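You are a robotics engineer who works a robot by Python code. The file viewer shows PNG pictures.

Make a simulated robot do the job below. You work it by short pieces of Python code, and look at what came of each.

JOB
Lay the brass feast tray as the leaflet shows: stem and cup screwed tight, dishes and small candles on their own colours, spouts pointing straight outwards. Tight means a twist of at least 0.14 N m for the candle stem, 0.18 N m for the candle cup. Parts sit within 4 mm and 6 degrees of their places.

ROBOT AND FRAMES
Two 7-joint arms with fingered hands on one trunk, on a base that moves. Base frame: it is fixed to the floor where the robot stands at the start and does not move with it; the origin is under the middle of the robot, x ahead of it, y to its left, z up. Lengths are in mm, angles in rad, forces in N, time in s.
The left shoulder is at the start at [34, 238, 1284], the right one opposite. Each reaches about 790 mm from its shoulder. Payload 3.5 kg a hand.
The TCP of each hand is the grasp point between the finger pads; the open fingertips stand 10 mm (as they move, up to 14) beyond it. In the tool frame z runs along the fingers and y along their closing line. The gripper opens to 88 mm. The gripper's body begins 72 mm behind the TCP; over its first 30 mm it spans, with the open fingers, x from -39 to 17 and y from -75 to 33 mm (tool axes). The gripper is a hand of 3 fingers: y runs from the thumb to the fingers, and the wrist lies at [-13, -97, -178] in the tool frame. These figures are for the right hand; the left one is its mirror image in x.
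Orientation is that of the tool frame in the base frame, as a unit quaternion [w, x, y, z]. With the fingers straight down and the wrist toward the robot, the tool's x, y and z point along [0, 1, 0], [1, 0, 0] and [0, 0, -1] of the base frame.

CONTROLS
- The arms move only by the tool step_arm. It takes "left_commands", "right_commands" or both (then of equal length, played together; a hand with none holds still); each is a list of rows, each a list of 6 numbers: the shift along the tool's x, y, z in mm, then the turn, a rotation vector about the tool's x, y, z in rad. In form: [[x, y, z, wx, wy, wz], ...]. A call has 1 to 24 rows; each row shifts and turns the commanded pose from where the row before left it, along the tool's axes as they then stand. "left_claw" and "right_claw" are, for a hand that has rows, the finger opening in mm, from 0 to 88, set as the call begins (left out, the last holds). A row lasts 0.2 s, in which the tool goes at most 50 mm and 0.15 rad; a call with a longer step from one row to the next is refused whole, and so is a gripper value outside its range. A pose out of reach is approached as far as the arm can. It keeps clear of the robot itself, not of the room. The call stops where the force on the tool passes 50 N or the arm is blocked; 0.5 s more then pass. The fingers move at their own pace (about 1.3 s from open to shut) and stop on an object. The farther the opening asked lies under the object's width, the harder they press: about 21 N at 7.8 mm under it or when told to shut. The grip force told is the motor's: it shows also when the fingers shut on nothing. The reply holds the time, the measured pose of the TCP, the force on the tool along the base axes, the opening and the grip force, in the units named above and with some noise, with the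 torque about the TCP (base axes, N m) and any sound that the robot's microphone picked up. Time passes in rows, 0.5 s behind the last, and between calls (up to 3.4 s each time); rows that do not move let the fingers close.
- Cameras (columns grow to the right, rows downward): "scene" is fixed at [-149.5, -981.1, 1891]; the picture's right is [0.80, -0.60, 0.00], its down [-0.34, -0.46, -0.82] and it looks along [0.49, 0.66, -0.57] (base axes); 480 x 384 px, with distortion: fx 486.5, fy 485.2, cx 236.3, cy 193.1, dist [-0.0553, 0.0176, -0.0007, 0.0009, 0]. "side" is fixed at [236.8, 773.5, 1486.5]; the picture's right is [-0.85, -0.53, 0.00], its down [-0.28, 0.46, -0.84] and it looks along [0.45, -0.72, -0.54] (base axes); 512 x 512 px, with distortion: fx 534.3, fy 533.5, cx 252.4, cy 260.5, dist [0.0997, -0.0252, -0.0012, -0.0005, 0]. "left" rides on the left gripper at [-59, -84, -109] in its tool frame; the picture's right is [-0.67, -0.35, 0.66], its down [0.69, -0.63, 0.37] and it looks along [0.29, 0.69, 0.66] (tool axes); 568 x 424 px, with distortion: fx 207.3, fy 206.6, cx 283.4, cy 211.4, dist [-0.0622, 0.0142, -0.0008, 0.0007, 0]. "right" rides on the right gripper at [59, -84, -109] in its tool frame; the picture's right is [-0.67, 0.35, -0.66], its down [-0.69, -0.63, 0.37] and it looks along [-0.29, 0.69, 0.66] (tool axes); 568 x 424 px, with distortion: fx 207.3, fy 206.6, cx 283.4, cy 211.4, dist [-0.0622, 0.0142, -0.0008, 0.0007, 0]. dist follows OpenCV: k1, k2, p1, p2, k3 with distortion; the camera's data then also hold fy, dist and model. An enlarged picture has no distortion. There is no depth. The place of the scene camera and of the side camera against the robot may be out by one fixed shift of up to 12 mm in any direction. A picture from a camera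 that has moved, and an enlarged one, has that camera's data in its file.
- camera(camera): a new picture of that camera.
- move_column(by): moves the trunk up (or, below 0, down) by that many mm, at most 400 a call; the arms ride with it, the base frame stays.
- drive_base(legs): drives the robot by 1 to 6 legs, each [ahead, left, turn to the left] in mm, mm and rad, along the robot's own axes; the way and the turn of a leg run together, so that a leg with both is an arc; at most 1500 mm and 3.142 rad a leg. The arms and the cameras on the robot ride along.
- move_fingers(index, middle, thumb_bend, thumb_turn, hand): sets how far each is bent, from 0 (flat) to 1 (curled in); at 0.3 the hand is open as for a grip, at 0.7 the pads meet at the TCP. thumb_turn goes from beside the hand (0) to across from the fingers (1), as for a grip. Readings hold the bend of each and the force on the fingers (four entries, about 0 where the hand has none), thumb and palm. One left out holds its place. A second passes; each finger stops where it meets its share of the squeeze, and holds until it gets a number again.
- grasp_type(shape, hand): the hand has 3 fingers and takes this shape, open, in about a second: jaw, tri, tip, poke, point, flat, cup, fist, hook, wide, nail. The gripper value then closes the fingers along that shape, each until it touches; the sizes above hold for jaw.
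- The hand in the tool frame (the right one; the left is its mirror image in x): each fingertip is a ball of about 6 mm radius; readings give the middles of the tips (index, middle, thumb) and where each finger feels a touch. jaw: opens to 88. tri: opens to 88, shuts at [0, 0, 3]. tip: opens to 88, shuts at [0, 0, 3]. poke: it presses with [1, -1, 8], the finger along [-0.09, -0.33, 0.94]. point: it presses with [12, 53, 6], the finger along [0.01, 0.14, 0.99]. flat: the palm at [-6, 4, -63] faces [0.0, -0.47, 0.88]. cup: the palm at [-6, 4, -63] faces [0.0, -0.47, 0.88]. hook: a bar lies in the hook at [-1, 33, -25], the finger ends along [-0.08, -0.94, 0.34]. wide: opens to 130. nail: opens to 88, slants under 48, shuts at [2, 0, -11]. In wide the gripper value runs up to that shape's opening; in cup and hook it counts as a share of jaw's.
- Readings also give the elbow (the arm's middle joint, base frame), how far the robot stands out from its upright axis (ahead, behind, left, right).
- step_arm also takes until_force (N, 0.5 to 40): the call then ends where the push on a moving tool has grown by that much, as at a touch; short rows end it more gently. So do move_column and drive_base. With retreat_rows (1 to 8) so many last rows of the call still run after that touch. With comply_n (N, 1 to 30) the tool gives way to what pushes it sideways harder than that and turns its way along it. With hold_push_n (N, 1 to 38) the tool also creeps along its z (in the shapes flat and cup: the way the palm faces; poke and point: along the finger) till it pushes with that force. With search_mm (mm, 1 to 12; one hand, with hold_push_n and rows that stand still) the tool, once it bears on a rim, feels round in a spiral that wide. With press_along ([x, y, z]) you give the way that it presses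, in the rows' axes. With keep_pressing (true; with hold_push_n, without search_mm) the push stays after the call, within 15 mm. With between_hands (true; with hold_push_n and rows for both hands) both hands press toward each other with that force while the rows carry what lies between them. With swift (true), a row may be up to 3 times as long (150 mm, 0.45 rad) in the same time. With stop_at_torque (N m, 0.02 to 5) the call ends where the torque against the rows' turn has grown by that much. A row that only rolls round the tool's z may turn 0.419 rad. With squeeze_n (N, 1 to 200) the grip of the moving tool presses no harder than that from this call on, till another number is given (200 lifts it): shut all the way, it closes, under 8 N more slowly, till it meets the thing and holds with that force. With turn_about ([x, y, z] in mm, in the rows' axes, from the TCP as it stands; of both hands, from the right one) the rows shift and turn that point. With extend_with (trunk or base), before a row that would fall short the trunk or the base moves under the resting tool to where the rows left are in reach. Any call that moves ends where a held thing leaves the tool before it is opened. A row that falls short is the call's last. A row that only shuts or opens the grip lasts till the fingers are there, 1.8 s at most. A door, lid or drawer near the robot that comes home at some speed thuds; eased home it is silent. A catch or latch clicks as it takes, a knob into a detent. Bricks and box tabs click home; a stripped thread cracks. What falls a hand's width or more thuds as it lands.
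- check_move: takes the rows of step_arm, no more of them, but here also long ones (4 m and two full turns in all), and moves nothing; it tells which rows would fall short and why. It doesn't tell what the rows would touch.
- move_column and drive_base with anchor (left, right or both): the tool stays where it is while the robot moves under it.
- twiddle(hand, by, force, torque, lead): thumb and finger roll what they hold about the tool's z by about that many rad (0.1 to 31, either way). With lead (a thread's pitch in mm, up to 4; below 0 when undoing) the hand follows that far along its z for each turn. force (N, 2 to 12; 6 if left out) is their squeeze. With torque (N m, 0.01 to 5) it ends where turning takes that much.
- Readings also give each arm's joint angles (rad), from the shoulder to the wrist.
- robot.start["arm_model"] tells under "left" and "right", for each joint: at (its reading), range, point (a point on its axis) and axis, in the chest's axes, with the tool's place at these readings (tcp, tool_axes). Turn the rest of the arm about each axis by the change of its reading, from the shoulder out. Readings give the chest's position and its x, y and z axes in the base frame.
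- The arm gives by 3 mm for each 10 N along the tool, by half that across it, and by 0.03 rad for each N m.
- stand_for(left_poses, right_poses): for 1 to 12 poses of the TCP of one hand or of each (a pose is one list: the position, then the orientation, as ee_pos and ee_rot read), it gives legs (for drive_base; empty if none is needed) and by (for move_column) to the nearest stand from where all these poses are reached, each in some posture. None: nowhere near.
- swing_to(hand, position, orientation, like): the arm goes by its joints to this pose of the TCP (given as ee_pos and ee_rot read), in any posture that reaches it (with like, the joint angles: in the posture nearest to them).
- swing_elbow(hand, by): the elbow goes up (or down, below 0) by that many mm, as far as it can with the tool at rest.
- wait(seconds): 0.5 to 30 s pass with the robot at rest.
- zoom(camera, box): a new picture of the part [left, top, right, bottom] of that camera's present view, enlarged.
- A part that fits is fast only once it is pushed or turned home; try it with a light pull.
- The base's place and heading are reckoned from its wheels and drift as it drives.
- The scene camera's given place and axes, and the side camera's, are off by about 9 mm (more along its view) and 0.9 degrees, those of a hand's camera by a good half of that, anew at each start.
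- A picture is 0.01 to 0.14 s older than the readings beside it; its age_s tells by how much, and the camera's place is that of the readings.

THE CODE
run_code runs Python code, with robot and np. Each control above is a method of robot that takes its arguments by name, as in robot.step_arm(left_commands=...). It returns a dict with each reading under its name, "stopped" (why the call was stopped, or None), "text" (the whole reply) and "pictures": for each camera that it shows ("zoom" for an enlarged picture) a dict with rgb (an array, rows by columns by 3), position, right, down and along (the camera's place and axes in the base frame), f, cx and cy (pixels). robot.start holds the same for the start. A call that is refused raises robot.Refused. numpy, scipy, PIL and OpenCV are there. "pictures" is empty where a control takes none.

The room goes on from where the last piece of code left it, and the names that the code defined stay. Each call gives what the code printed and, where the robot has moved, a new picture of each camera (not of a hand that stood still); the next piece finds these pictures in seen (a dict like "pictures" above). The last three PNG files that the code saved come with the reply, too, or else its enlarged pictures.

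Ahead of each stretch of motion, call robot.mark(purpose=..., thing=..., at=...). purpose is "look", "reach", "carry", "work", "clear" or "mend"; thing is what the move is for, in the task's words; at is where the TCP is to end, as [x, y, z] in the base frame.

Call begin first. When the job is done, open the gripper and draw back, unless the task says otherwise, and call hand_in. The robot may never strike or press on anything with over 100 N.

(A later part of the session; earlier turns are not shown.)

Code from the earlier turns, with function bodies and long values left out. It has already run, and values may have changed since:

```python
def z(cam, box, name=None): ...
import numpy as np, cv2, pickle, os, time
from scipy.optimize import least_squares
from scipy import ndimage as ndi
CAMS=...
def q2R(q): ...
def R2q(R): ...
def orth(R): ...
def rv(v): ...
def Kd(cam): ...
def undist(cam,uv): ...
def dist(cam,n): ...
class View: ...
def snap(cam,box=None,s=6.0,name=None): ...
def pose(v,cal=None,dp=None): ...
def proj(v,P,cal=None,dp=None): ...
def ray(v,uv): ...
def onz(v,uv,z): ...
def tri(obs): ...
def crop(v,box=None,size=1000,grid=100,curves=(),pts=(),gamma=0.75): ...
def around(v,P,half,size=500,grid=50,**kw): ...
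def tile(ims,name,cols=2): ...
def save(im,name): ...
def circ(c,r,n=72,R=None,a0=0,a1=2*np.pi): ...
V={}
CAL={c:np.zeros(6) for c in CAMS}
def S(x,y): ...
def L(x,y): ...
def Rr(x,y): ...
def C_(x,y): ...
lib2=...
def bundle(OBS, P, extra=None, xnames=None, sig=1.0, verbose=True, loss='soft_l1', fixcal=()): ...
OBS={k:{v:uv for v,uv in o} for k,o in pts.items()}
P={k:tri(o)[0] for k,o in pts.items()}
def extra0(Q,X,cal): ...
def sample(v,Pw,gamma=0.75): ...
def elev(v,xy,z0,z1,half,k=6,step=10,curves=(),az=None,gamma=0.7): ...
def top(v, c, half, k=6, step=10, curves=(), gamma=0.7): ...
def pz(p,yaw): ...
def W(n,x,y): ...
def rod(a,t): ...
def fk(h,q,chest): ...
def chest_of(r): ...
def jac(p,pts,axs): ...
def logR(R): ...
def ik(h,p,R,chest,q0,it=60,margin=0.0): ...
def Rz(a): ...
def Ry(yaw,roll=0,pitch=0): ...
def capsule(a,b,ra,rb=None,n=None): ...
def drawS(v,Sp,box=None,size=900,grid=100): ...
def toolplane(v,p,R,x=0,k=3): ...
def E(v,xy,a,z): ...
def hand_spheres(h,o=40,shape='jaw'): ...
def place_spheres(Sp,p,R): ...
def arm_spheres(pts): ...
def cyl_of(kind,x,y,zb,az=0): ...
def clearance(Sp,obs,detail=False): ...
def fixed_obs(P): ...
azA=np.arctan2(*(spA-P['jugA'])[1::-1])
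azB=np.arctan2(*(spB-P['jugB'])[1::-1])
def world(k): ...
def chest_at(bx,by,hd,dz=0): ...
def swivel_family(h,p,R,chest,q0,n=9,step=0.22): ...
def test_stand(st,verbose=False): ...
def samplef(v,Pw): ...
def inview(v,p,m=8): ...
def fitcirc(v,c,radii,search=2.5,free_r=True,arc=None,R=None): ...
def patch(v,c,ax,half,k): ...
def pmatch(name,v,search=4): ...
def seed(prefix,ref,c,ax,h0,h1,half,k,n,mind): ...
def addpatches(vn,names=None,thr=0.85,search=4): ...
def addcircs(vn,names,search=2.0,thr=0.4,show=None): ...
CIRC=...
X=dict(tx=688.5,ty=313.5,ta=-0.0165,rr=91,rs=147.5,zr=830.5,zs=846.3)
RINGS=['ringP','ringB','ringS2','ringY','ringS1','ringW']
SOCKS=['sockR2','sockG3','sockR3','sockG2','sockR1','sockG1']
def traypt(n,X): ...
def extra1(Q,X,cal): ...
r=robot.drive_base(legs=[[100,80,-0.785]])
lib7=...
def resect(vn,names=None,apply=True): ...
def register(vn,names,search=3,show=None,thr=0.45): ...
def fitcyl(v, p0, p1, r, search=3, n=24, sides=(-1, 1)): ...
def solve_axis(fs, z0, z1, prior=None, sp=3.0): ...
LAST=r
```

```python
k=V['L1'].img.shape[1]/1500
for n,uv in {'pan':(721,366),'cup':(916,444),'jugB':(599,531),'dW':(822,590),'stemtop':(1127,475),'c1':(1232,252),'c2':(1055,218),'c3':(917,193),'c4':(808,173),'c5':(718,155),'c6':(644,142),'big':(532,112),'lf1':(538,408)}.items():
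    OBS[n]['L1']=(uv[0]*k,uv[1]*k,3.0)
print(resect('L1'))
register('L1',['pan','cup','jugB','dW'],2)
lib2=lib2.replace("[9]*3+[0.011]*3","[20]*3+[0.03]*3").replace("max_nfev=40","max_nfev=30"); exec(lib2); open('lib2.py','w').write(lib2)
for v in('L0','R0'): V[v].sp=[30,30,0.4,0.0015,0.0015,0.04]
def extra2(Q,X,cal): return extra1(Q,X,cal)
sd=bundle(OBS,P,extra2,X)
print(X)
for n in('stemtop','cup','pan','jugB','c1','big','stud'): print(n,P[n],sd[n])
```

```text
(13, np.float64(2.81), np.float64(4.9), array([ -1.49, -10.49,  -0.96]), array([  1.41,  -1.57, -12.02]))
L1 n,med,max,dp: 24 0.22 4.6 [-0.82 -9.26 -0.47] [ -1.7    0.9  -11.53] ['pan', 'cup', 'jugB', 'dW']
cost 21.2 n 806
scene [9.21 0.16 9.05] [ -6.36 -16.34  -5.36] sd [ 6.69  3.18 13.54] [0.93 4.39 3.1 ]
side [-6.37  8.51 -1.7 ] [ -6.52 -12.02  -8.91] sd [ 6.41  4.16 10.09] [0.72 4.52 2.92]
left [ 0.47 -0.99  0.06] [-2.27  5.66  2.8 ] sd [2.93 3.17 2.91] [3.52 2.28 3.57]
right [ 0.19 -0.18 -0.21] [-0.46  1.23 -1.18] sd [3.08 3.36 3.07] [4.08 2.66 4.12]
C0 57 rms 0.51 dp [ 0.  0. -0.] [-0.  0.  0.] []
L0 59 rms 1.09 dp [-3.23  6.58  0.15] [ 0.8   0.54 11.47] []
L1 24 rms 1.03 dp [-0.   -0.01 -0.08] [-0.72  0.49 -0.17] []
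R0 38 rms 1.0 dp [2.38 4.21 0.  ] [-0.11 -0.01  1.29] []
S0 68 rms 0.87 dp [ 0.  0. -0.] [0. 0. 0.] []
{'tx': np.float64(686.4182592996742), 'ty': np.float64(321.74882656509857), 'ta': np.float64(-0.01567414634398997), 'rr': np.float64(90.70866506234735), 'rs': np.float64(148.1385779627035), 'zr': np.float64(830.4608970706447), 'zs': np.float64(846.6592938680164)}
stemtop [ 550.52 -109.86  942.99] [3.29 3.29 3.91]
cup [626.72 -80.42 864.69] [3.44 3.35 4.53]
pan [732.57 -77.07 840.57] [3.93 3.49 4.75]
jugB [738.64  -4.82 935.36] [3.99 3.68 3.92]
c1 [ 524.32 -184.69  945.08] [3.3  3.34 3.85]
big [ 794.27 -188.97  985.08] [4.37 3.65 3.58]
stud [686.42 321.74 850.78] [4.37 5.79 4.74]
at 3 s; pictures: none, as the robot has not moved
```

```python
lib8=r'''
HAND='left'
def cur(r=None):
    r=r or LAST; return np.array(r['left_ee_pos'],float),q2R(r['left_ee_rot'])
def yaw_of(R): return np.degrees(np.arctan2(R[1,1],R[0,1]))
def rep(r):
    p,R=cur(r); print('t',r['time_s'],'stop:',r['stopped'],'| p',p,'yaw %.1f'%yaw_of(R),'zaxis',R[:,2]*1000,'| F',r['left_ft_force'],'T',r['left_wrist_torque'],'| open',r['left_opening'],'grip',r['left_gripper_force'],r['left_finger forces'])
    print('   tips',r['left_fingertips'],'elbow',r['left_elbow'],'q',r['left_joint angles'],'chest',r['chest position'])
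    for l in r['text'].split('\n'):
        if not(l.startswith(('left_','right_','time_s','trunk travel','robot x','stands out','chest '))): print('   !!',l)
        elif l.startswith('left_') and l.split(':')[0] not in robot.start: print('   ',l)
def do(fn,**kw):
    global LAST
    r=getattr(robot,fn)(**kw); LAST=r; LOG.append((fn,kw,{k:v for k,v in r.items() if k!='pictures'})); rep(r); return r
def path(way,start=None,vmax=42,wmax=0.13,acc=13,v0=None,v1=None):
    # way: (p, R or None, blend)
    p0,R0=start or cur(); W=[(p0,R0,0)]+[(np.array(w[0],float),w[1] if len(w)>1 else None,w[2] if len(w)>2 else 40) for w in way]
    Ps=np.array([w[0] for w in W]); seg=np.maximum(np.linalg.norm(np.diff(Ps,axis=0),axis=1),1e-3); s=np.r_[0,np.cumsum(seg)]
    idx=[i for i,w in enumerate(W) if w[1] is not None]; Rs=[w[1] for w in W]
    for i in range(len(W)):
        if Rs[i] is None:
            a=max(j for j in idx if j<i); b=min([j for j in idx if j>i] or [a])
            Rs[i]=Rs[a] if a==b else Rs[a]@rv(logR(Rs[a].T@Rs[b])*(s[i]-s[a])/(s[b]-s[a]))
    def lerp(A,B,t): return A[0]+(B[0]-A[0])*t, A[1]@rv(logR(A[1].T@B[1])*t)
    K=[(Ps[i],Rs[i]) for i in range(len(W))]; D=[K[0]]; last=K[0]
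    def line(A,B):
        n=int(max(2,np.linalg.norm(B[0]-A[0])/2,np.linalg.norm(logR(A[1].T@B[1]))/0.01)); D.extend(lerp(A,B,t) for t in np.linspace(0,1,n+1)[1:])
    for i in range(1,len(W)-1):
        b=W[i][2]; bi,bo=(b,b) if np.isscalar(b) else b
        bi=min(bi,seg[i-1]*(0.5 if i>1 else 0.98)); bo=min(bo,seg[i]*(0.5 if i<len(W)-2 else 0.98))
        A=lerp(K[i],K[i-1],bi/seg[i-1]); B=lerp(K[i],K[i+1],bo/seg[i]); line(last,A)
        for t in np.linspace(0,1,int(max(4,(bi+bo)/2))+1)[1:]: D.append(lerp(lerp(A,K[i],t),lerp(K[i],B,t),t))
        last=B
    line(last,K[-1])
    ds=np.array([max(np.linalg.norm(b[0]-a[0]),np.linalg.norm(logR(a[1].T@b[1]))*vmax/wmax,1e-6) for a,b in zip(D[:-1],D[1:])]); S=np.r_[0,np.cumsum(ds)]
    v=np.minimum(vmax,np.minimum(np.sqrt((v0 or 3)**2+2*acc*S),np.sqrt((v1 or 2)**2+2*acc*0.8*(S[-1]-S))))
    T=np.r_[0,np.cumsum(ds/((v[1:]+v[:-1])/2))]; n=max(1,int(np.ceil(T[-1]))); out=[]
    for t in np.linspace(0,T[-1],n+1)[1:]:
        j=min(np.searchsorted(T,t)-1,len(D)-2); out.append(lerp(D[j],D[j+1],(t-T[j])/(T[j+1]-T[j])))
    return [K[0]]+out
def rows_of(Pp): return [[float(x) for x in np.r_[a[1].T@(b[0]-a[0]),logR(a[1].T@b[1])]] for a,b in zip(Pp[:-1],Pp[1:])]
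def check(Pp,o=40,held=None,skip=(),q=None,verbose=True):
    obs={k:v for k,v in {**fixed_obs(P),**OBJ}.items() if k not in skip}; c=chest_of(LAST); q=np.array(LAST['left_joint angles'] if q is None else q); H=hand_spheres('left',o)
    w={'hand':(999,),'arm':(999,),'held':(999,)}; okall=True; el=[]
    for i,(p,R) in enumerate(Pp):
        q,ok=ik('left',p,R,c,q); okall&=ok; pt_=fk('left',q,c)[2]; el.append(pt_[3])
        for nm,Sp in(('hand',place_spheres(H,p,R)),('arm',arm_spheres(pt_)))+((('held',place_spheres(held,p,R)),) if held is not None else ()):
            d=clearance(Sp,obs,True)
            if d[0]<w[nm][0]: w[nm]=(round(float(d[0]),1),d[1],'row%d'%i,int(d[2]))
    if verbose: print('rows',len(Pp)-1,'ik',okall,w,'end elbow',el[-1],'q',q)
    return okall,w,q
def run(Pp,claw=None,**kw):
    rows=rows_of(Pp); n=int(np.ceil(len(rows)/24)); m=int(np.ceil(len(rows)/n))
    for i in range(0,len(rows),m):
        a=dict(left_commands=rows[i:i+m],**kw)
        if claw is not None and i==0: a['left_claw']=claw
        r=do('step_arm',**a)
        if r['stopped']: break
    print('   err',cur()[0]-Pp[-1][0],logR(cur()[1]@Pp[-1][1].T)*1000); return r
def boxfor(cam,pts_,pad=12):
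    if cam=='left':
        p,R=cur(); C=p+R@np.array([-59,-84,-109.]); Rc=R@orth(np.array([[-0.67,-0.35,0.66],[0.69,-0.63,0.37],[0.29,0.69,0.66]]).T)
    else: C,Rc=pose(V['S0' if cam=='side' else 'C0'])
    q=(np.array(pts_,float)-C)@Rc; q=q[q[:,2]>10]; u=dist(cam,np.clip(q[:,:2]/q[:,2:],-1.7,1.7)); W,H=CAMS[cam][:2]
    return [max(0,u[:,0].min()-pad),max(0,u[:,1].min()-pad),min(W,u[:,0].max()+pad),min(H,u[:,1].max()+pad)]
def mark(pu,th,at): robot.mark(purpose=pu,thing=th,at=[round(float(a),1) for a in at])
'''
open('lib8.py','w').write(lib8); exec(lib8); LOG=[]
def board_objs():
    zb=P['cup'][2]-36; o={}
    for n,kind in(('stemtop','stem'),('pan','pan'),('cup','cup'),('dW','dish'),('dB','dish'),('dY','dish'),('jugP','jug'),('jugA','sjug'),('jugB','sjug'),('sp1','sprig'),('sp2','sprig'),('sp3','sprig'),('big','big'))+tuple(('c%d'%i,'small') for i in range(1,7)):
        o[n]=cyl_of(kind,P[n][0],P[n][1],zb+(2 if kind=='sprig' else 0.5),{'jugA':azA,'jugB':azB}.get(n,0))
    return o
OBJ=board_objs()
mark('reach','candle stem',[P['stemtop'][0],P['stemtop'][1],911])
do('grasp_type',shape='tip',hand='left')
Pp=path([([P['stemtop'][0],P['stemtop'][1],1040],Ry(-5),50),([P['stemtop'][0],P['stemtop'][1],975],Ry(-5))])
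check(Pp,60); print(robot.check_move(left_commands=rows_of(Pp))['text'])
```

```text
t 3.5 stop: None | p [ 642.4 -169.  1162. ] yaw -44.2 zaxis [   -0.78     1.84 -1000.  ] | F [0.9, 0.1, -1.5] T [-0.02, 0.01, 0.0] | open 87.9 grip 0.2 [0.0, 0.1, 0.1, 0.1, 0.0, 0.0]
   tips [[-1.9, 48.6, 1.3], [6.9, -2.3, -37.8], [0.6, -49.9, 1.5]] elbow [457.6, -5.4, 1095.1] q [0.881, -0.005, 0.288, 1.906, 1.141, -2.836, 1.173] chest [106.7, 47.0, 1277.6]
rows 10 ik True {'hand': (37.1, 'stemtop', 'row10', 18), 'arm': (123.0, 'jugP', 'row10', 9), 'held': (999,)} end elbow [373.59 132.91 989.11] q [ 0.25  0.07 -0.3   2.11  0.5  -2.46  1.78]
every row is in reach
left fingertips at the last pose, as now bent (base frame): [[598.0, -114.0, 975.0], [547.0, -102.0, 1015.0], [499.0, -105.0, 976.0]]
at 4 s; pictures: scene, side
```

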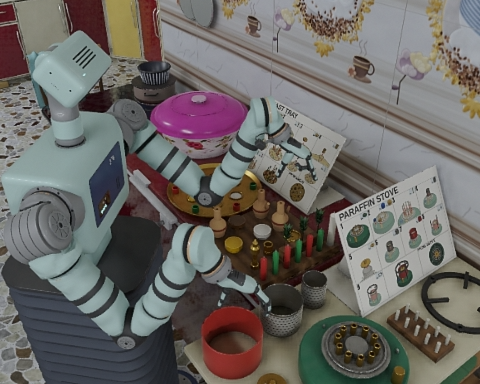

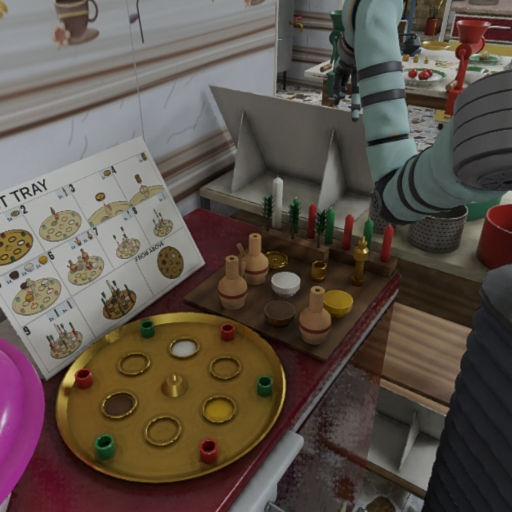

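```python
A=[];B=[]
for i in range(12):
    r=robot.camera(camera='left'); p=r['pictures']['left']
    print(r['time_s'],r.get('left_ee_pos'),r.get('left_ee_rot'),r.get('left_ft_force'),r.get('left_joint angles'),p['position'],p['along']*1000,r.get('robot x, y, heading'))
print(r['text'])
snap('scene',[270,105,335,185],name='Ch'); snap('left',[100,140,360,350],name='Lh')
pL,RL=cur()
tile([crop('Ch',size=800,grid=0),crop('Lh',size=800,grid=0)],'a')
```

```text
Traceback (most recent call last):
  File "code22", line 5, in <module>
    print(r['time_s'],r.get('left_ee_pos'),r.get('left_ee_rot'),r.get('left_ft_force'),r.get('left_joint angles'),p['position'],p['along']*1000,r.get('robot x, y, heading'))
          ~^^^^^^^^^^
KeyError: 'time_s'
at 4 s; pictures: none, as the robot has not moved
```

```python
for i in range(5):
    r=robot.camera(camera='left'); p=r['pictures']['left']; print(p['position'],p['along']*1000,p['right']*1000,p['age_s'])
print(r['text'], r.keys())
snap('scene',[270,105,335,185],name='Ch'); snap('left',[100,140,360,350],name='Lh')
pL,RL=cur(); print(pL, (V['Lh'].C0-pL)@RL, RL.T@V['Lh'].R0)
for nm,rr,h in(('L0',robot.start,'left'),('R0',robot.start,'right'),('L1',LOG[0][2],'left')):
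    p_=np.array(rr[h+'_ee_pos']); R_=q2R(rr[h+'_ee_rot']); print(nm,V[nm].C0,(V[nm].C0-p_)@R_,(R_.T@V[nm].R0).ravel()*1000)
tile([crop('Ch',size=800,grid=0),crop('Lh',size=800,grid=0)],'a')
print(open('now.json').read()[:1500])
```

```text
[ 542.8 -153.1 1272.8] [ 696.4 -278.  -661.7] [-717.2 -235.6 -655.8] 0.04
[ 542.8 -153.1 1272.8] [ 696.4 -278.  -661.7] [-717.2 -235.6 -655.8] 0.04
[ 542.8 -153.1 1272.8] [ 696.4 -278.  -661.7] [-717.2 -235.6 -655.8] 0.04
[ 542.8 -153.1 1272.8] [ 696.4 -278.  -661.7] [-717.2 -235.6 -655.8] 0.04
[ 542.8 -153.1 1272.8] [ 696.4 -278.  -661.7] [-717.2 -235.6 -655.8] 0.04
taken dict_keys(['stopped', 'text', 'taken', 'pictures'])
[ 642.4 -169.  1162. ] [ -57.96  -82.69 -110.69] [[-0.67  0.69  0.29]
 [-0.35 -0.63  0.69]
 [ 0.66  0.37  0.66]]
L0 [ 434.5  158.8 1271.6] [ -58.1   -82.91 -108.37] [-671.16  684.72  284.09 -347.47 -629.08  695.36  654.84  367.98  660.13]
R0 [ 344.6 -129.3 1187.9] [  58.28  -83.19 -109.77] [-668.68 -686.72 -285.11  349.16 -628.54  695.   -656.47  365.18  660.07]
L1 [ 540.2 -152.8 1273. ] [ -59.56  -84.76 -110.89] [-670.85  684.61  285.06 -348.21 -630.18  693.99  654.76  366.3   661.15]
{"scene": "pics/235_scene", "right": "pics/235_right", "left": "pics/235_left", "side": "pics/235_side"}
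at 4 s; pictures: a.png
```

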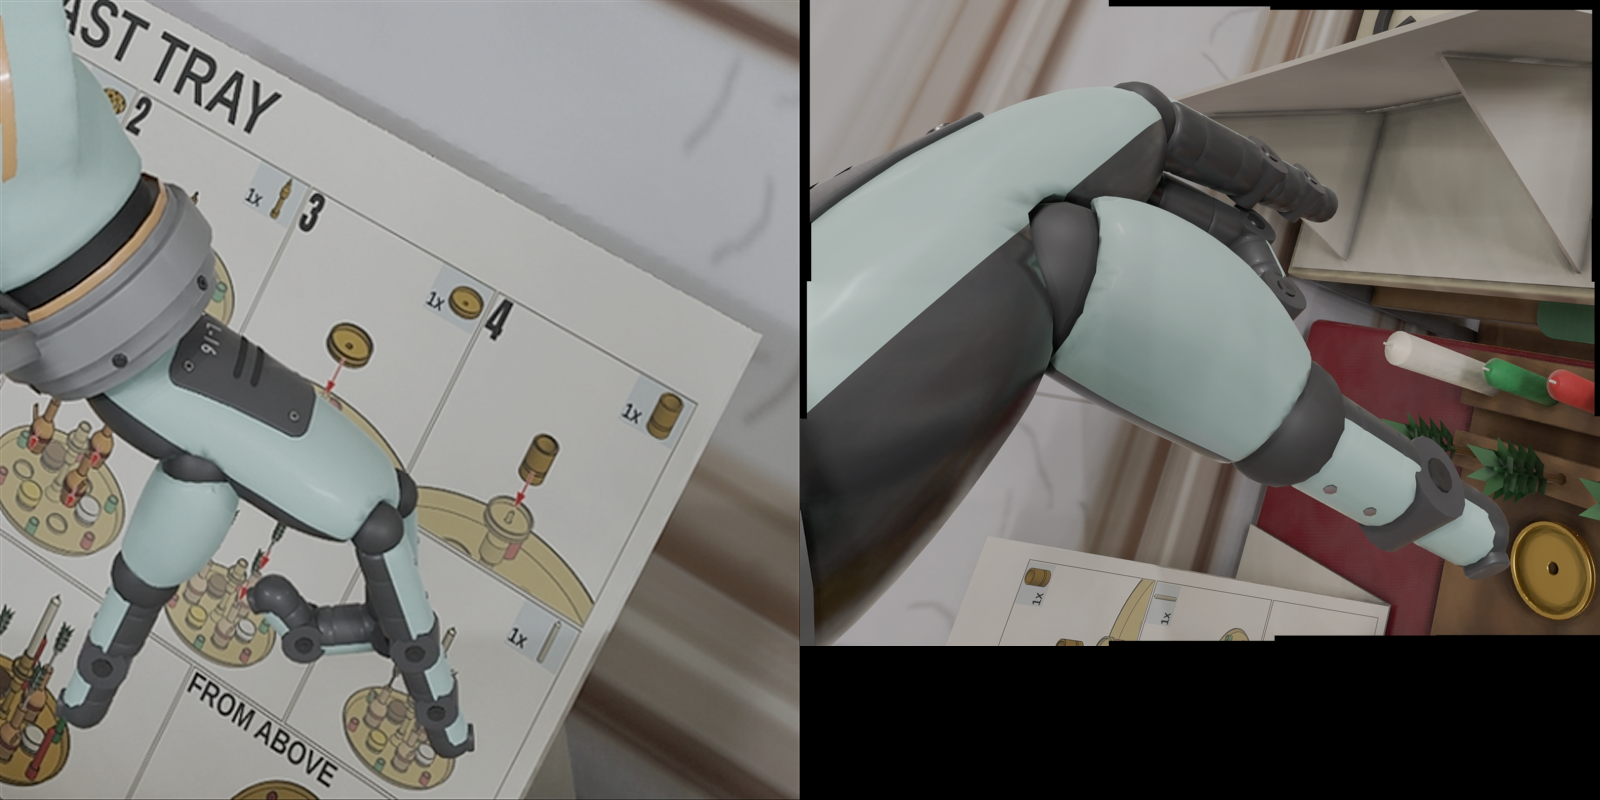

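```python
snap('left',[200,300,470,424],name='L1b')
for n in('pan','cup','jugB','dW'): pass
V['L1b'].dp=V['L1'].dp.copy()
register('L1b',['pan','cup','jugB','dW'],4)
print(pose(V['L1'])[0],pose(V['L1b'])[0],logR(pose(V['L1b'])[1]@pose(V['L1'])[1].T)*1000, logR(V['L1b'].R0@V['L1'].R0.T)*1000)
# commanded pose, kept by dead reckoning
CMD=(np.array([641.6,-169.1,1162.3]),cur()[1])
def go(way,claw=None,o=None,held=None,skip=(),force=False,pk={},**kw):
    global CMD
    Pp=path(way,start=CMD,**pk); ok,w,q=check(Pp,o or claw or LAST['left_opening'],held,skip)
    if not force and (not ok or min(a[0] for a in w.values())<0): print('NOT RUN'); return None
    r=run(Pp,claw,**kw)
    CMD=Pp[-1] if not r['stopped'] else cur()
    return r
s=P['stemtop']
mark('reach','candle stem',[s[0],s[1],930])
go([([s[0],s[1],1040],Ry(-5),50),([s[0],s[1],965],Ry(-5))],claw=42)
```

```text
L1b n,med,max,dp: 11 0.08 0.3 [-1.41 -0.23 -0.71] [-1.09  2.4   1.05] ['pan', 'cup', 'jugB', 'dW']
[ 539.88 -153.86 1272.93] [ 541.07 -154.38 1272.1 ] [0.82 0.66 0.51] [ 1.18 -1.25 -0.7 ]
rows 10 ik True {'hand': (23.8, 'stemtop', 'row10', 18), 'arm': (119.8, 'jugP', 'row10', 9), 'held': (999,)} end elbow [376.73 140.64 988.48] q [ 0.24  0.09 -0.32  2.09  0.5  -2.42  1.79]
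t 6.7 stop: None | p [ 549.6 -107.9  966.2] yaw -5.1 zaxis [    1.35    -1.48 -1000.  ] | F [0.4, 0.2, 0.7] T [0.02, -0.03, -0.03] | open 41.9 grip 0.0 [0.1, 0.1, 0.1, 0.1, 0.0, 0.0]
   tips [[1.2, 27.1, 2.9], [7.1, -2.7, -39.0], [0.0, -28.4, 2.9]] elbow [400.6, 151.3, 993.5] q [0.269, 0.188, -0.379, 2.11, 0.66, -2.52, 1.965] chest [105.6, 48.5, 1277.2]
   !! left joints allow a turn about the tool's z of: [5.934, -0.349]
   err [-0.92  1.96  1.2 ] [-1.47 -1.35 -1.85]
at 7 s; pictures: scene, left, side, 265_zoom.png, 266_zoom.png, 267_zoom.png
```

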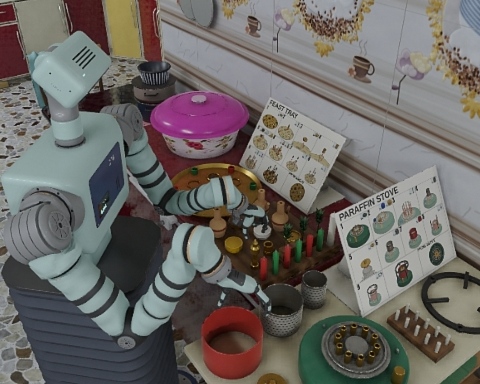

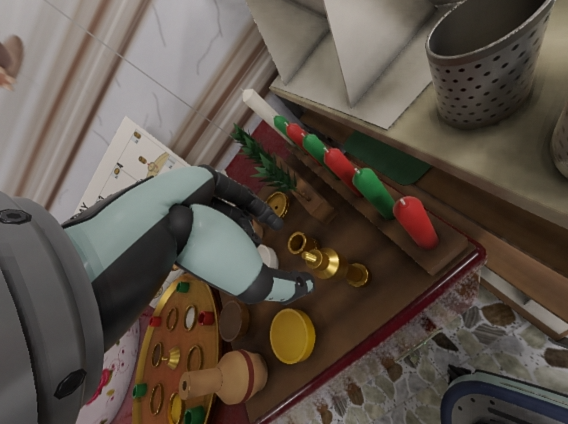

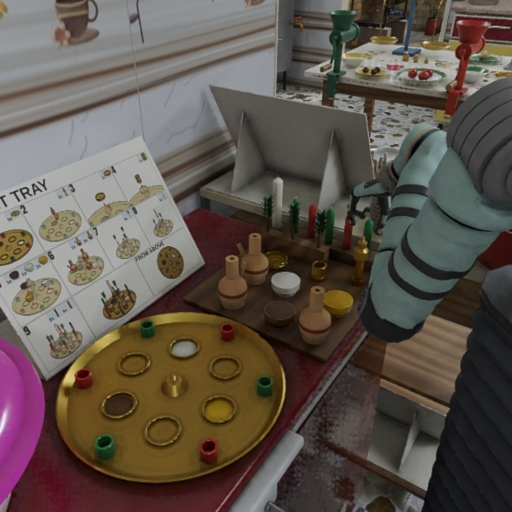

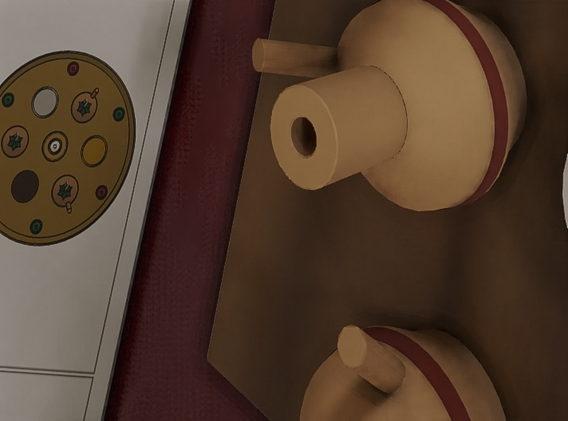

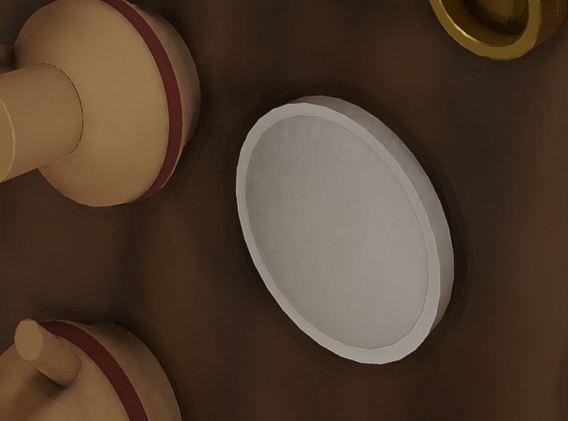

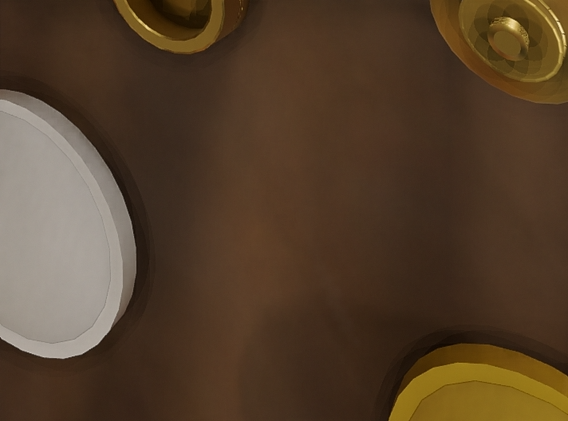

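```python
CNOM=np.array([-59,-84,-109.])
RNOM=orth(np.mean([q2R(rr['left_ee_rot']).T@V[nm].R0 for nm,rr in(('L0',robot.start),('L1',LOG[0][2]),('Lh',LOG[1][2]))],0))
def lsnap(name,box,s=6):
    v=snap('left',box,s=s,name=name); p,R=cur(); v.raw=(v.C0.copy(),v.R0.copy(),p,R,CMD)
    v.C0=(v.C0+p+R@CNOM)/2; v.R0=orth(v.R0+R@RNOM); v.sp=[0.6]*3+[0.001]*3; v.tips=np.array(LAST['left_fingertips']); return v
def tool_of(v):
    # pose of the tool as the hand camera's view gives it
    if isinstance(v,str): v=V[v]
    C,Rc=pose(v); c=CAL['left']; R0=Rc@rv(c[3:]).T; R=R0@RNOM.T; return C-R0@c[:3]-R@CNOM,R
V['L1'].sp=[0.8]*3+[0.0013]*3; V['L1b'].sp=[0.8]*3+[0.0013]*3
lsnap('L2',[130,150,450,424]); snap('side',[330,165,400,290],name='S2'); snap('scene',[230,200,290,275],name='C2')
sh=[]
register('L2',['pan','cup','dY','dB','jugP','sockR1','sockG1','sockG2','sockR2','sockG3','ringW','ringP','ringS1','ringB','ringS2'],4,sh)
tile(sh,'b',8)
def tipsW(p,R,t=None): return np.array(LAST['left_fingertips'] if t is None else t)@R.T+p
def balls(v,Q,r=6):
    C,R=pose(V[v]); out=[]
    for q in Q:
        d=(q-C)/np.linalg.norm(q-C); e=np.cross(d,[0,0,1]); e/=np.linalg.norm(e); out.append(circ(q,r,R=np.c_[e,np.cross(d,e),d]))
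    return out
pt,Rt=tool_of('L2'); print(pt,cur()[0],CMD[0])
tile([around(v,pt+[0,0,-12],45,size=520,grid=0,curves=balls(v,tipsW(pt,Rt))+[circ(P['stemtop']+[0,0,-13],8)],pts=[P['stemtop']]) for v in('L2','S2','C2')],'a',3)
```

```text
Traceback (most recent call last):
  File "code25", line 14, in <module>
    register('L2',['pan','cup','dY','dB','jugP','sockR1','sockG1','sockG2','sockR2','sockG3','ringW','ringP','ringS1','ringB','ringS2'],4,sh)
    ~~~~~~~~^^^^^^^^^^^^^^^^^^^^^^^^^^^^^^^^^^^^^^^^^^^^^^^^^^^^^^^^^^^^^^^^^^^^^^^^^^^^^^^^^^^^^^^^^^^^^^^^^^^^^^^^^^^^^^^^^^^^^^^^^^^^^^^^^
ValueError: operands could not be broadcast together with shapes (0,) (3,)
at 7 s; pictures: 291_zoom.png, 292_zoom.png, 293_zoom.png
```

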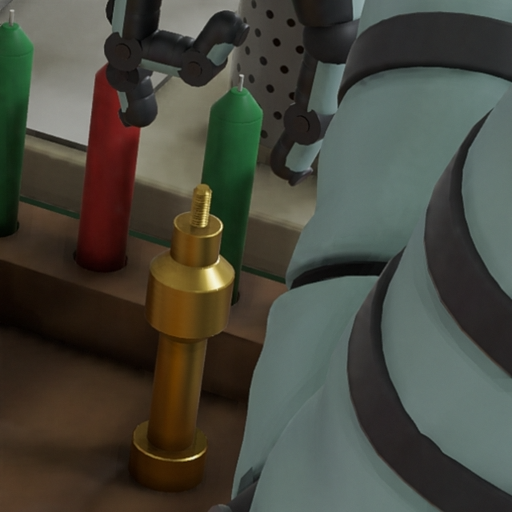

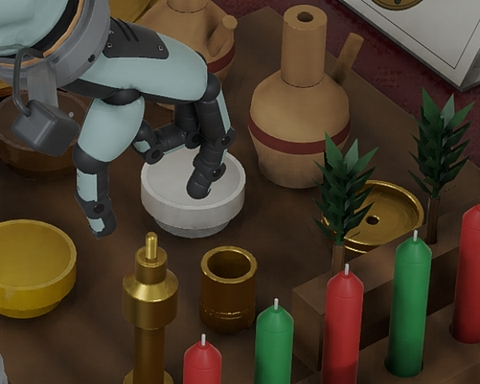

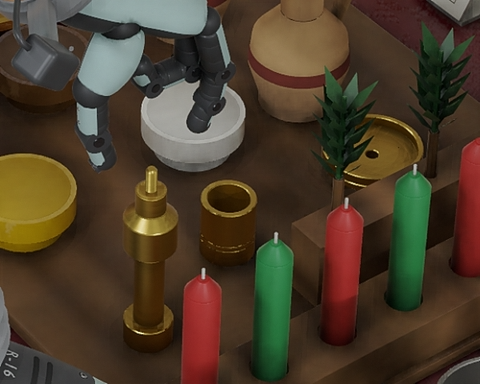

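```python
def tipsW(p,R,t=None): return np.array(LAST['left_fingertips'] if t is None else t)@R.T+p
def balls(v,Q,r=6):
    C,R=pose(V[v]); out=[]
    for q in Q:
        d=(q-C)/np.linalg.norm(q-C); e=np.cross(d,[0,0,1]); e/=np.linalg.norm(e); out.append(circ(q,r,R=np.c_[e,np.cross(d,e),d]))
    return out
print(V['L2'].dp,V['L2'].C0,V['L2'].raw[0],pose(V['L2']))
save(crop('L2',size=1300,grid=200,curves=[circ(P[n],CIRC[n][-1]) for n in CIRC if inview(V['L2'],P[n])],pts=[P[n] for n in('stemtop','c1','c2','c3','c4','c5','c6','big')]),'a')
pt,Rt=cur()
tile([around(v,pt+[0,0,-12],45,size=520,grid=0,curves=balls(v,tipsW(pt,Rt))+[circ(P['stemtop']+[0,0,-13],8)],pts=[P['stemtop']]) for v in('L2','S2','C2')],'b',3)
```

```text
[0. 0. 0. 0. 0. 0.] [ 460.92 -159.01 1075.88] [ 461.3 -159.  1076.6] (array([ 461.22, -160.07, 1075.9 ]), array([[-0.48, -0.48,  0.73],
       [-0.59,  0.8 ,  0.14],
       [-0.65, -0.36, -0.66]]))
at 7 s; pictures: a.png, b.png
```

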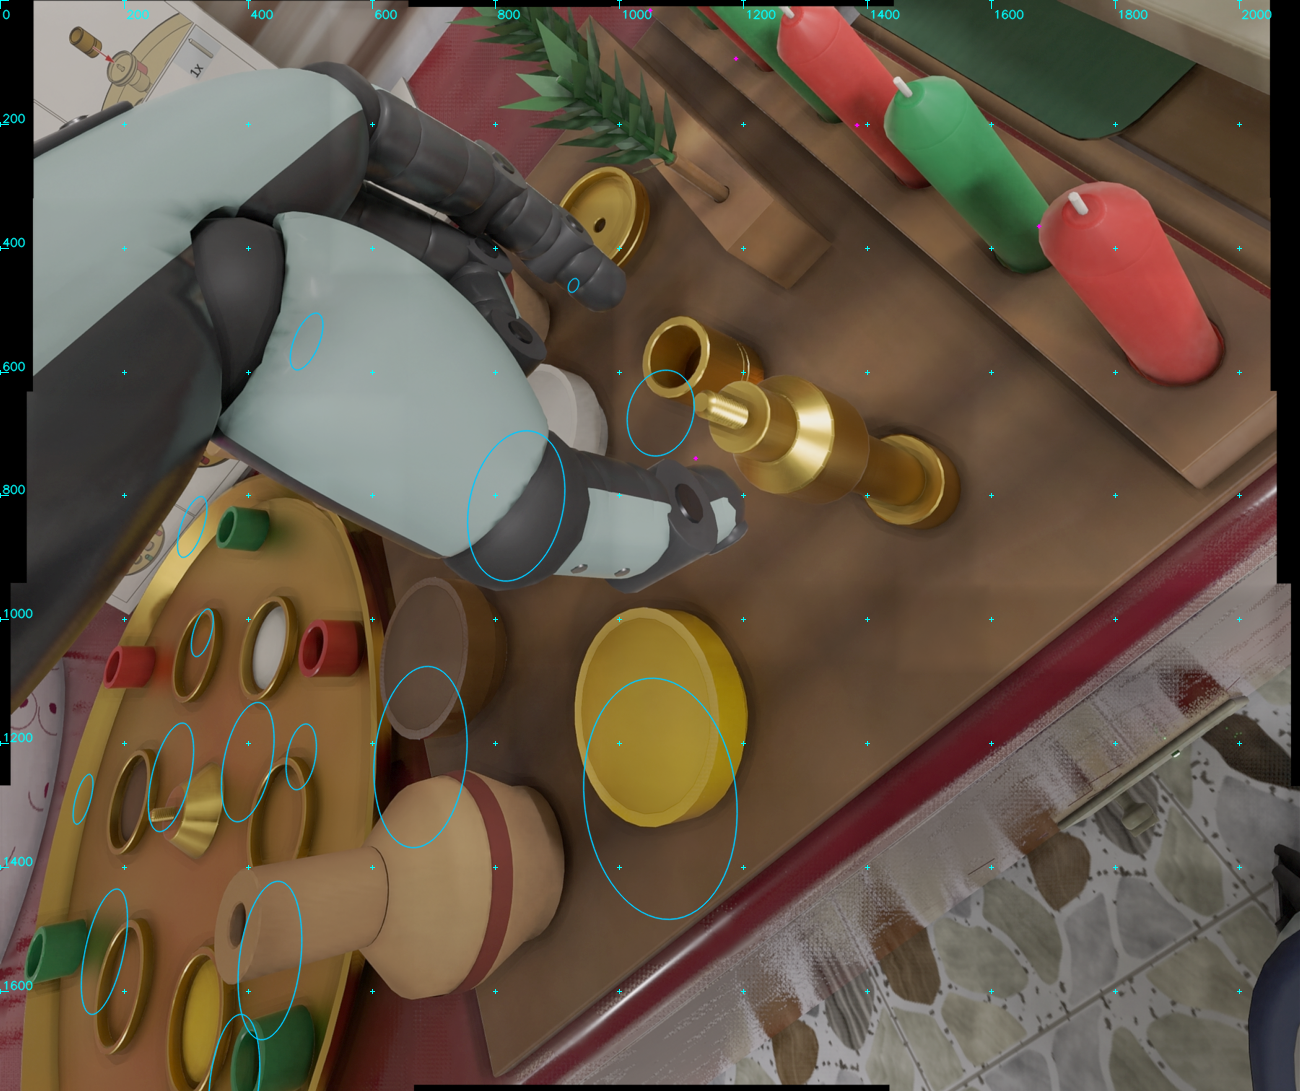

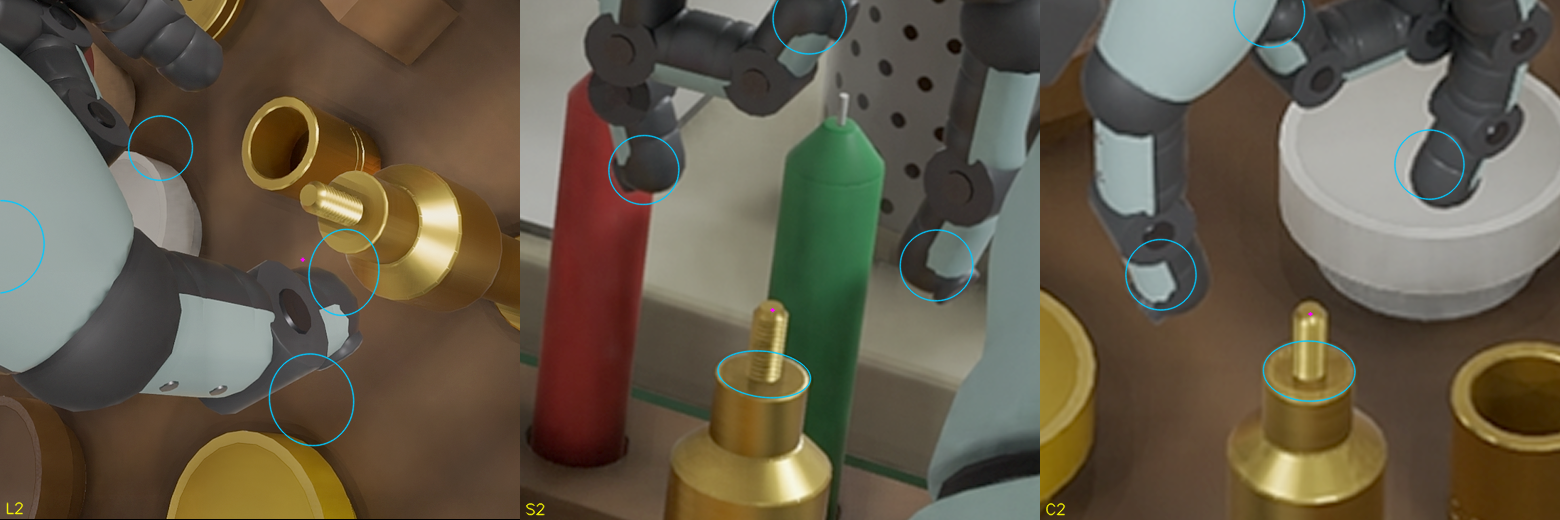

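```python
raw=V['L2'].raw
RNOM=orth(np.mean([q2R(robot.start['left_ee_rot']).T@V['L0'].R0,q2R(LOG[0][2]['left_ee_rot']).T@V['L1'].R0,q2R(LOG[0][2]['left_ee_rot']).T@V['Lh'].R0,raw[3].T@raw[1]],0))
V['L2'].R0=orth(raw[1]+raw[3]@RNOM); print(RNOM*1000,(raw[0]-raw[2])@raw[3])
sh=[]
register('L2',['pan','cup','dY','dB','jugP','sockR1','sockG1','sockR2','sockG3','ringW','ringP','ringB','ringS2'],4,sh,thr=0.4)
tile(sh,'b',8)
CIRC['stemsh']=[8.05]; P['stemsh']=P['stemtop']+[0,0,-13]; OBS['stemsh']={}
for v in('S0','S2','C0','C2','R0','L1','L1b','L2'): print(v,addcircs(v,['stemsh'],1.5,0.35))
for v in('S2','C2'): V[v].dp=np.zeros(6)
sd=bundle(OBS,P,extra2,X)
print(X,P['stemsh'],P['stemtop'],sd['stemsh'])
pt,Rt=tool_of('L2'); print(pt,cur()[0],CMD[0])
tile([around(v,pt+[0,0,-12],45,size=520,grid=0,curves=balls(v,tipsW(pt,Rt))+[circ(P['stemsh'],8)],pts=[P['stemtop']]) for v in('L2','S2','C2')],'a',3)
```

```text
[[-670.32  685.17  285.  ]
 [-348.03 -629.46  694.74]
 [ 655.4   366.51  660.39]] [ -58.9   -83.24 -110.44]
L2 n,med,max,dp: 15 0.14 0.3 [-1.03 -0.22 -1.13] [-1.18  0.96 -0.69] ['pan', 'cup', 'dY', 'dB', 'jugP', 'sockR1', 'sockG1', 'sockR2', 'sockG3', 'ringW', 'ringP', 'ringB', 'ringS2']
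S0 {'stemsh': (array([-0.02,  0.75,  0.  ]), array([8.19]), np.float64(0.78), np.True_)}
S2 {'stemsh': (array([0.04, 0.6 , 0.  ]), array([8.17]), np.float64(0.58), np.True_)}
C0 {'stemsh': (array([-0.22, -0.28,  0.  ]), array([8.24]), np.float64(0.6), np.True_)}
C2 {'stemsh': (array([-0.4 , -0.47,  0.  ]), array([8.14]), np.float64(0.54), np.True_)}
R0 {'stemsh': (array([-0.18,  0.35,  0.  ]), array([8.11]), np.float64(0.87), np.True_)}
L1 {'stemsh': (array([0.21, 0.27, 0.  ]), array([8.]), np.float64(0.79), np.True_)}
L1b {'stemsh': (array([0.25, 0.29, 0.  ]), array([8.]), np.float64(0.68), np.True_)}
L2 {'stemsh': (array([-0.1 ,  0.22,  0.  ]), array([8.09]), np.float64(0.88), np.True_)}
cost 25.6 n 901
scene [10.51 -0.77 15.37] [ -6.59 -16.91  -5.68] sd [5.16 2.44 4.77] [0.8  4.21 2.96]
side [-4.95  7.17  2.93] [ -6.41 -12.64  -9.2 ] sd [5.44 2.7  4.21] [0.67 4.33 2.79]
left [ 0.84 -0.93  0.03] [-2.66  6.42  1.8 ] sd [1.86 1.48 1.88] [3.37 2.03 3.41]
right [ 0.38 -0.29 -0.38] [-0.51  1.16 -1.21] sd [3.06 3.35 3.05] [4.08 2.62 4.11]
C0 58 rms 0.52 dp [-0. -0. -0.] [-0.  0. -0.] []
C2 1 rms 0.5 dp [0. 0. 0.] [ 0. -0.  0.] []
L0 59 rms 1.09 dp [-2.26  5.37  0.23] [ 1.7   0.1  11.39] []
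L1 25 rms 1.0 dp [ 0.67  0.1  -0.07] [-0.3  -0.71 -0.16] []
L1b 12 rms 0.14 dp [-0.76 -0.13 -0.64] [-0.67  1.23  1.01] []
L2 16 rms 0.15 dp [ 0.04  0.01 -0.13] [-0.15  0.34 -0.56] []
R0 39 rms 1.0 dp [3.74 3.99 0.01] [-0.11 -0.01  2.  ] []
S0 69 rms 0.88 dp [ 0. -0.  0.] [-0. -0. -0.] []
S2 1 rms 0.38 dp [-0.  0. -0.] [0. 0. 0.] []
{'tx': np.float64(685.8320318887905), 'ty': np.float64(319.6365281108055), 'ta': np.float64(-0.01501149549596762), 'rr': np.float64(90.26341143919795), 'rs': np.float64(147.41199449776195), 'zr': np.float64(832.4151345154771), 'zs': np.float64(848.5372415816934)} [ 551.07 -109.67  931.07] [ 550.87 -109.98  944.4 ] [1.43 1.36 2.61]
[ 550.07 -107.93  966.81] [ 549.6 -107.9  966.2] [ 550.52 -109.86  965.  ]
at 7 s; pictures: b.png, a.png
```

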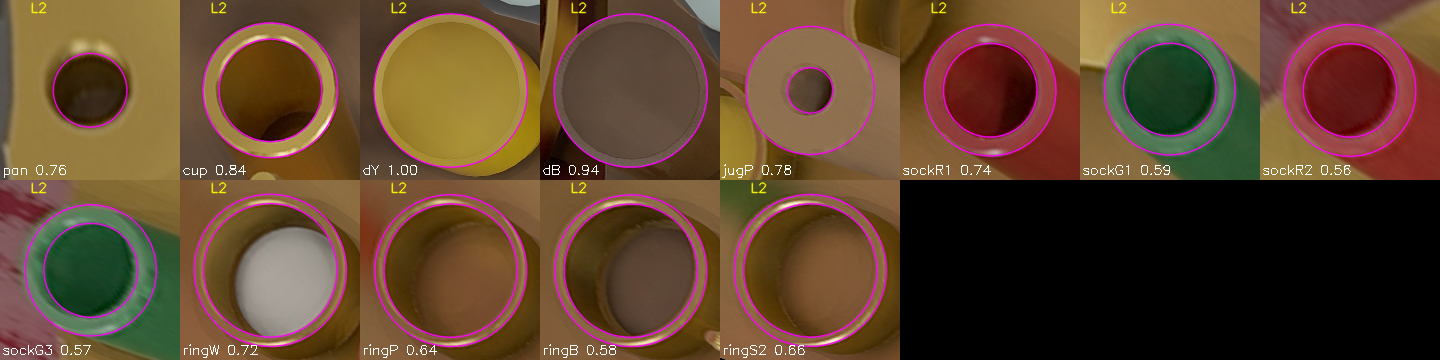

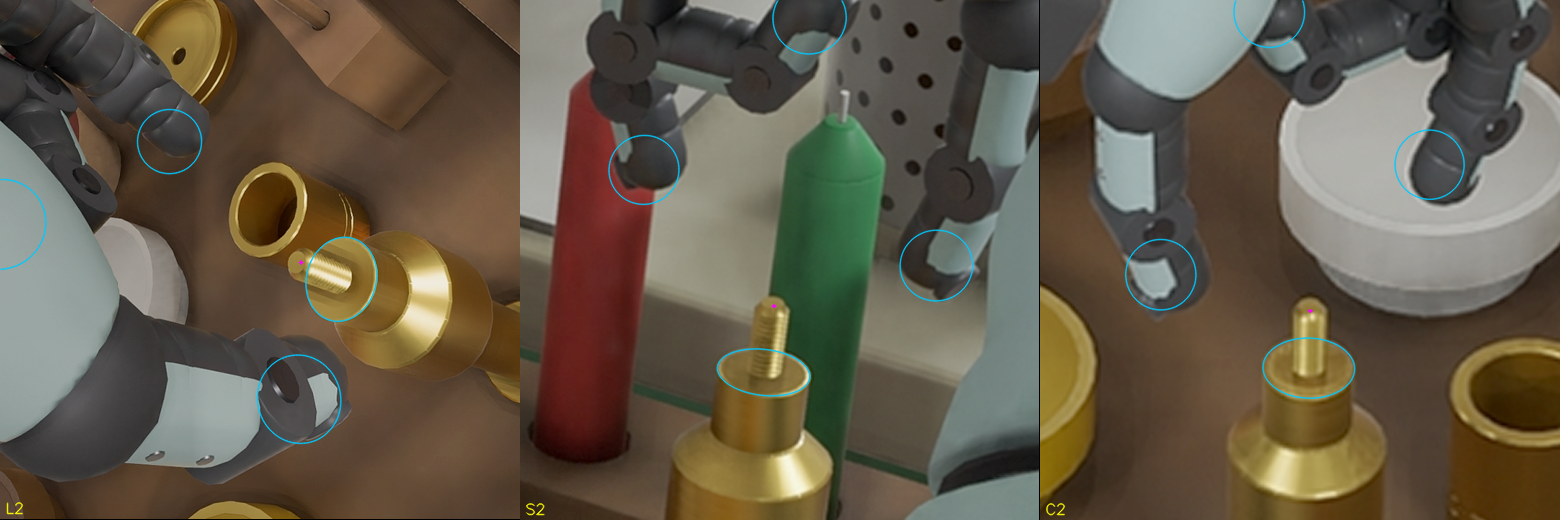

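```python
def shift(d,R=None): return (CMD[0]+np.array(d,float),R if R is not None else CMD[1])
Z6=[0.,0,0,0,0,0]
def grip(w,**kw): return do('step_arm',left_commands=[Z6],left_claw=w,**kw)
mark('reach','candle stem',[551,-109.7,927.5])
go([shift([0.9,-0.4,-38.6])],skip=('stemtop',),until_force=6)
if not LAST['stopped']: grip(0)
lsnap('L3',[230,190,400,310]); snap('side',[330,205,400,290],name='S3'); snap('scene',[230,215,290,275],name='C3')
pt,Rt=cur()
tile([around(v,pt+[0,0,-12],45,size=520,grid=0,curves=balls(v,tipsW(pt,Rt))+[circ(P['stemsh'],8),circ(P['stemsh']+[0,0,-88],13)],pts=[P['stemtop']]) for v in('L3','S3','C3')],'a',3)
```

```text
rows 4 ik True {'hand': (39.6, 'sp1', 'row4', 48), 'arm': (95.3, 'jugP', 'row4', 9), 'held': (999,)} end elbow [418.45 175.31 998.36] q [ 0.26  0.29 -0.48  2.01  0.61 -2.32  2.  ]
t 8.6 stop: None | p [ 551.3 -108.5  928.9] yaw -5.1 zaxis [   4.17   -1.6  -999.99] | F [0.1, -1.1, -0.3] T [0.03, 0.01, 0.0] | open 41.9 grip 0.0 [0.0, 0.0, 0.0, 0.0, 0.0, 0.0]
   tips [[1.2, 27.1, 2.9], [7.1, -2.7, -39.0], [0.0, -28.4, 2.9]] elbow [415.2, 177.7, 994.7] q [0.25, 0.284, -0.469, 2.033, 0.604, -2.34, 1.991] chest [105.7, 48.6, 1277.7]
   !! left joints allow a turn about the tool's z of: [5.934, -0.524]
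   err [-0.12  1.76  2.5 ] [-1.6  -4.18 -1.85]
t 10.7 stop: None | p [ 551.2 -108.5  928.6] yaw -5.1 zaxis [    1.35    -1.48 -1000.  ] | F [0.2, 0.0, 0.3] T [-0.02, -0.01, 0.02] | open 11.1 grip 20.8 [18.3, 0.0, 0.0, 0.1, 17.8, 0.0]
   tips [[-0.8, 10.3, 3.0], [7.0, -3.1, -44.1], [-0.7, -11.7, 1.9]] elbow [415.2, 177.7, 994.7] q [0.25, 0.284, -0.469, 2.033, 0.604, -2.339, 1.991] chest [105.8, 48.6, 1277.7]
    left_mean force: [-0.07, -0.25, 0.16]
    left_touch: [[0.5, 6.7, 2.7], -, [1.4, -8.5, 1.7]]
   !! left joints allow a turn about the tool's z of: [5.934, -0.524]
at 11 s; pictures: scene, left, side, a.png
```

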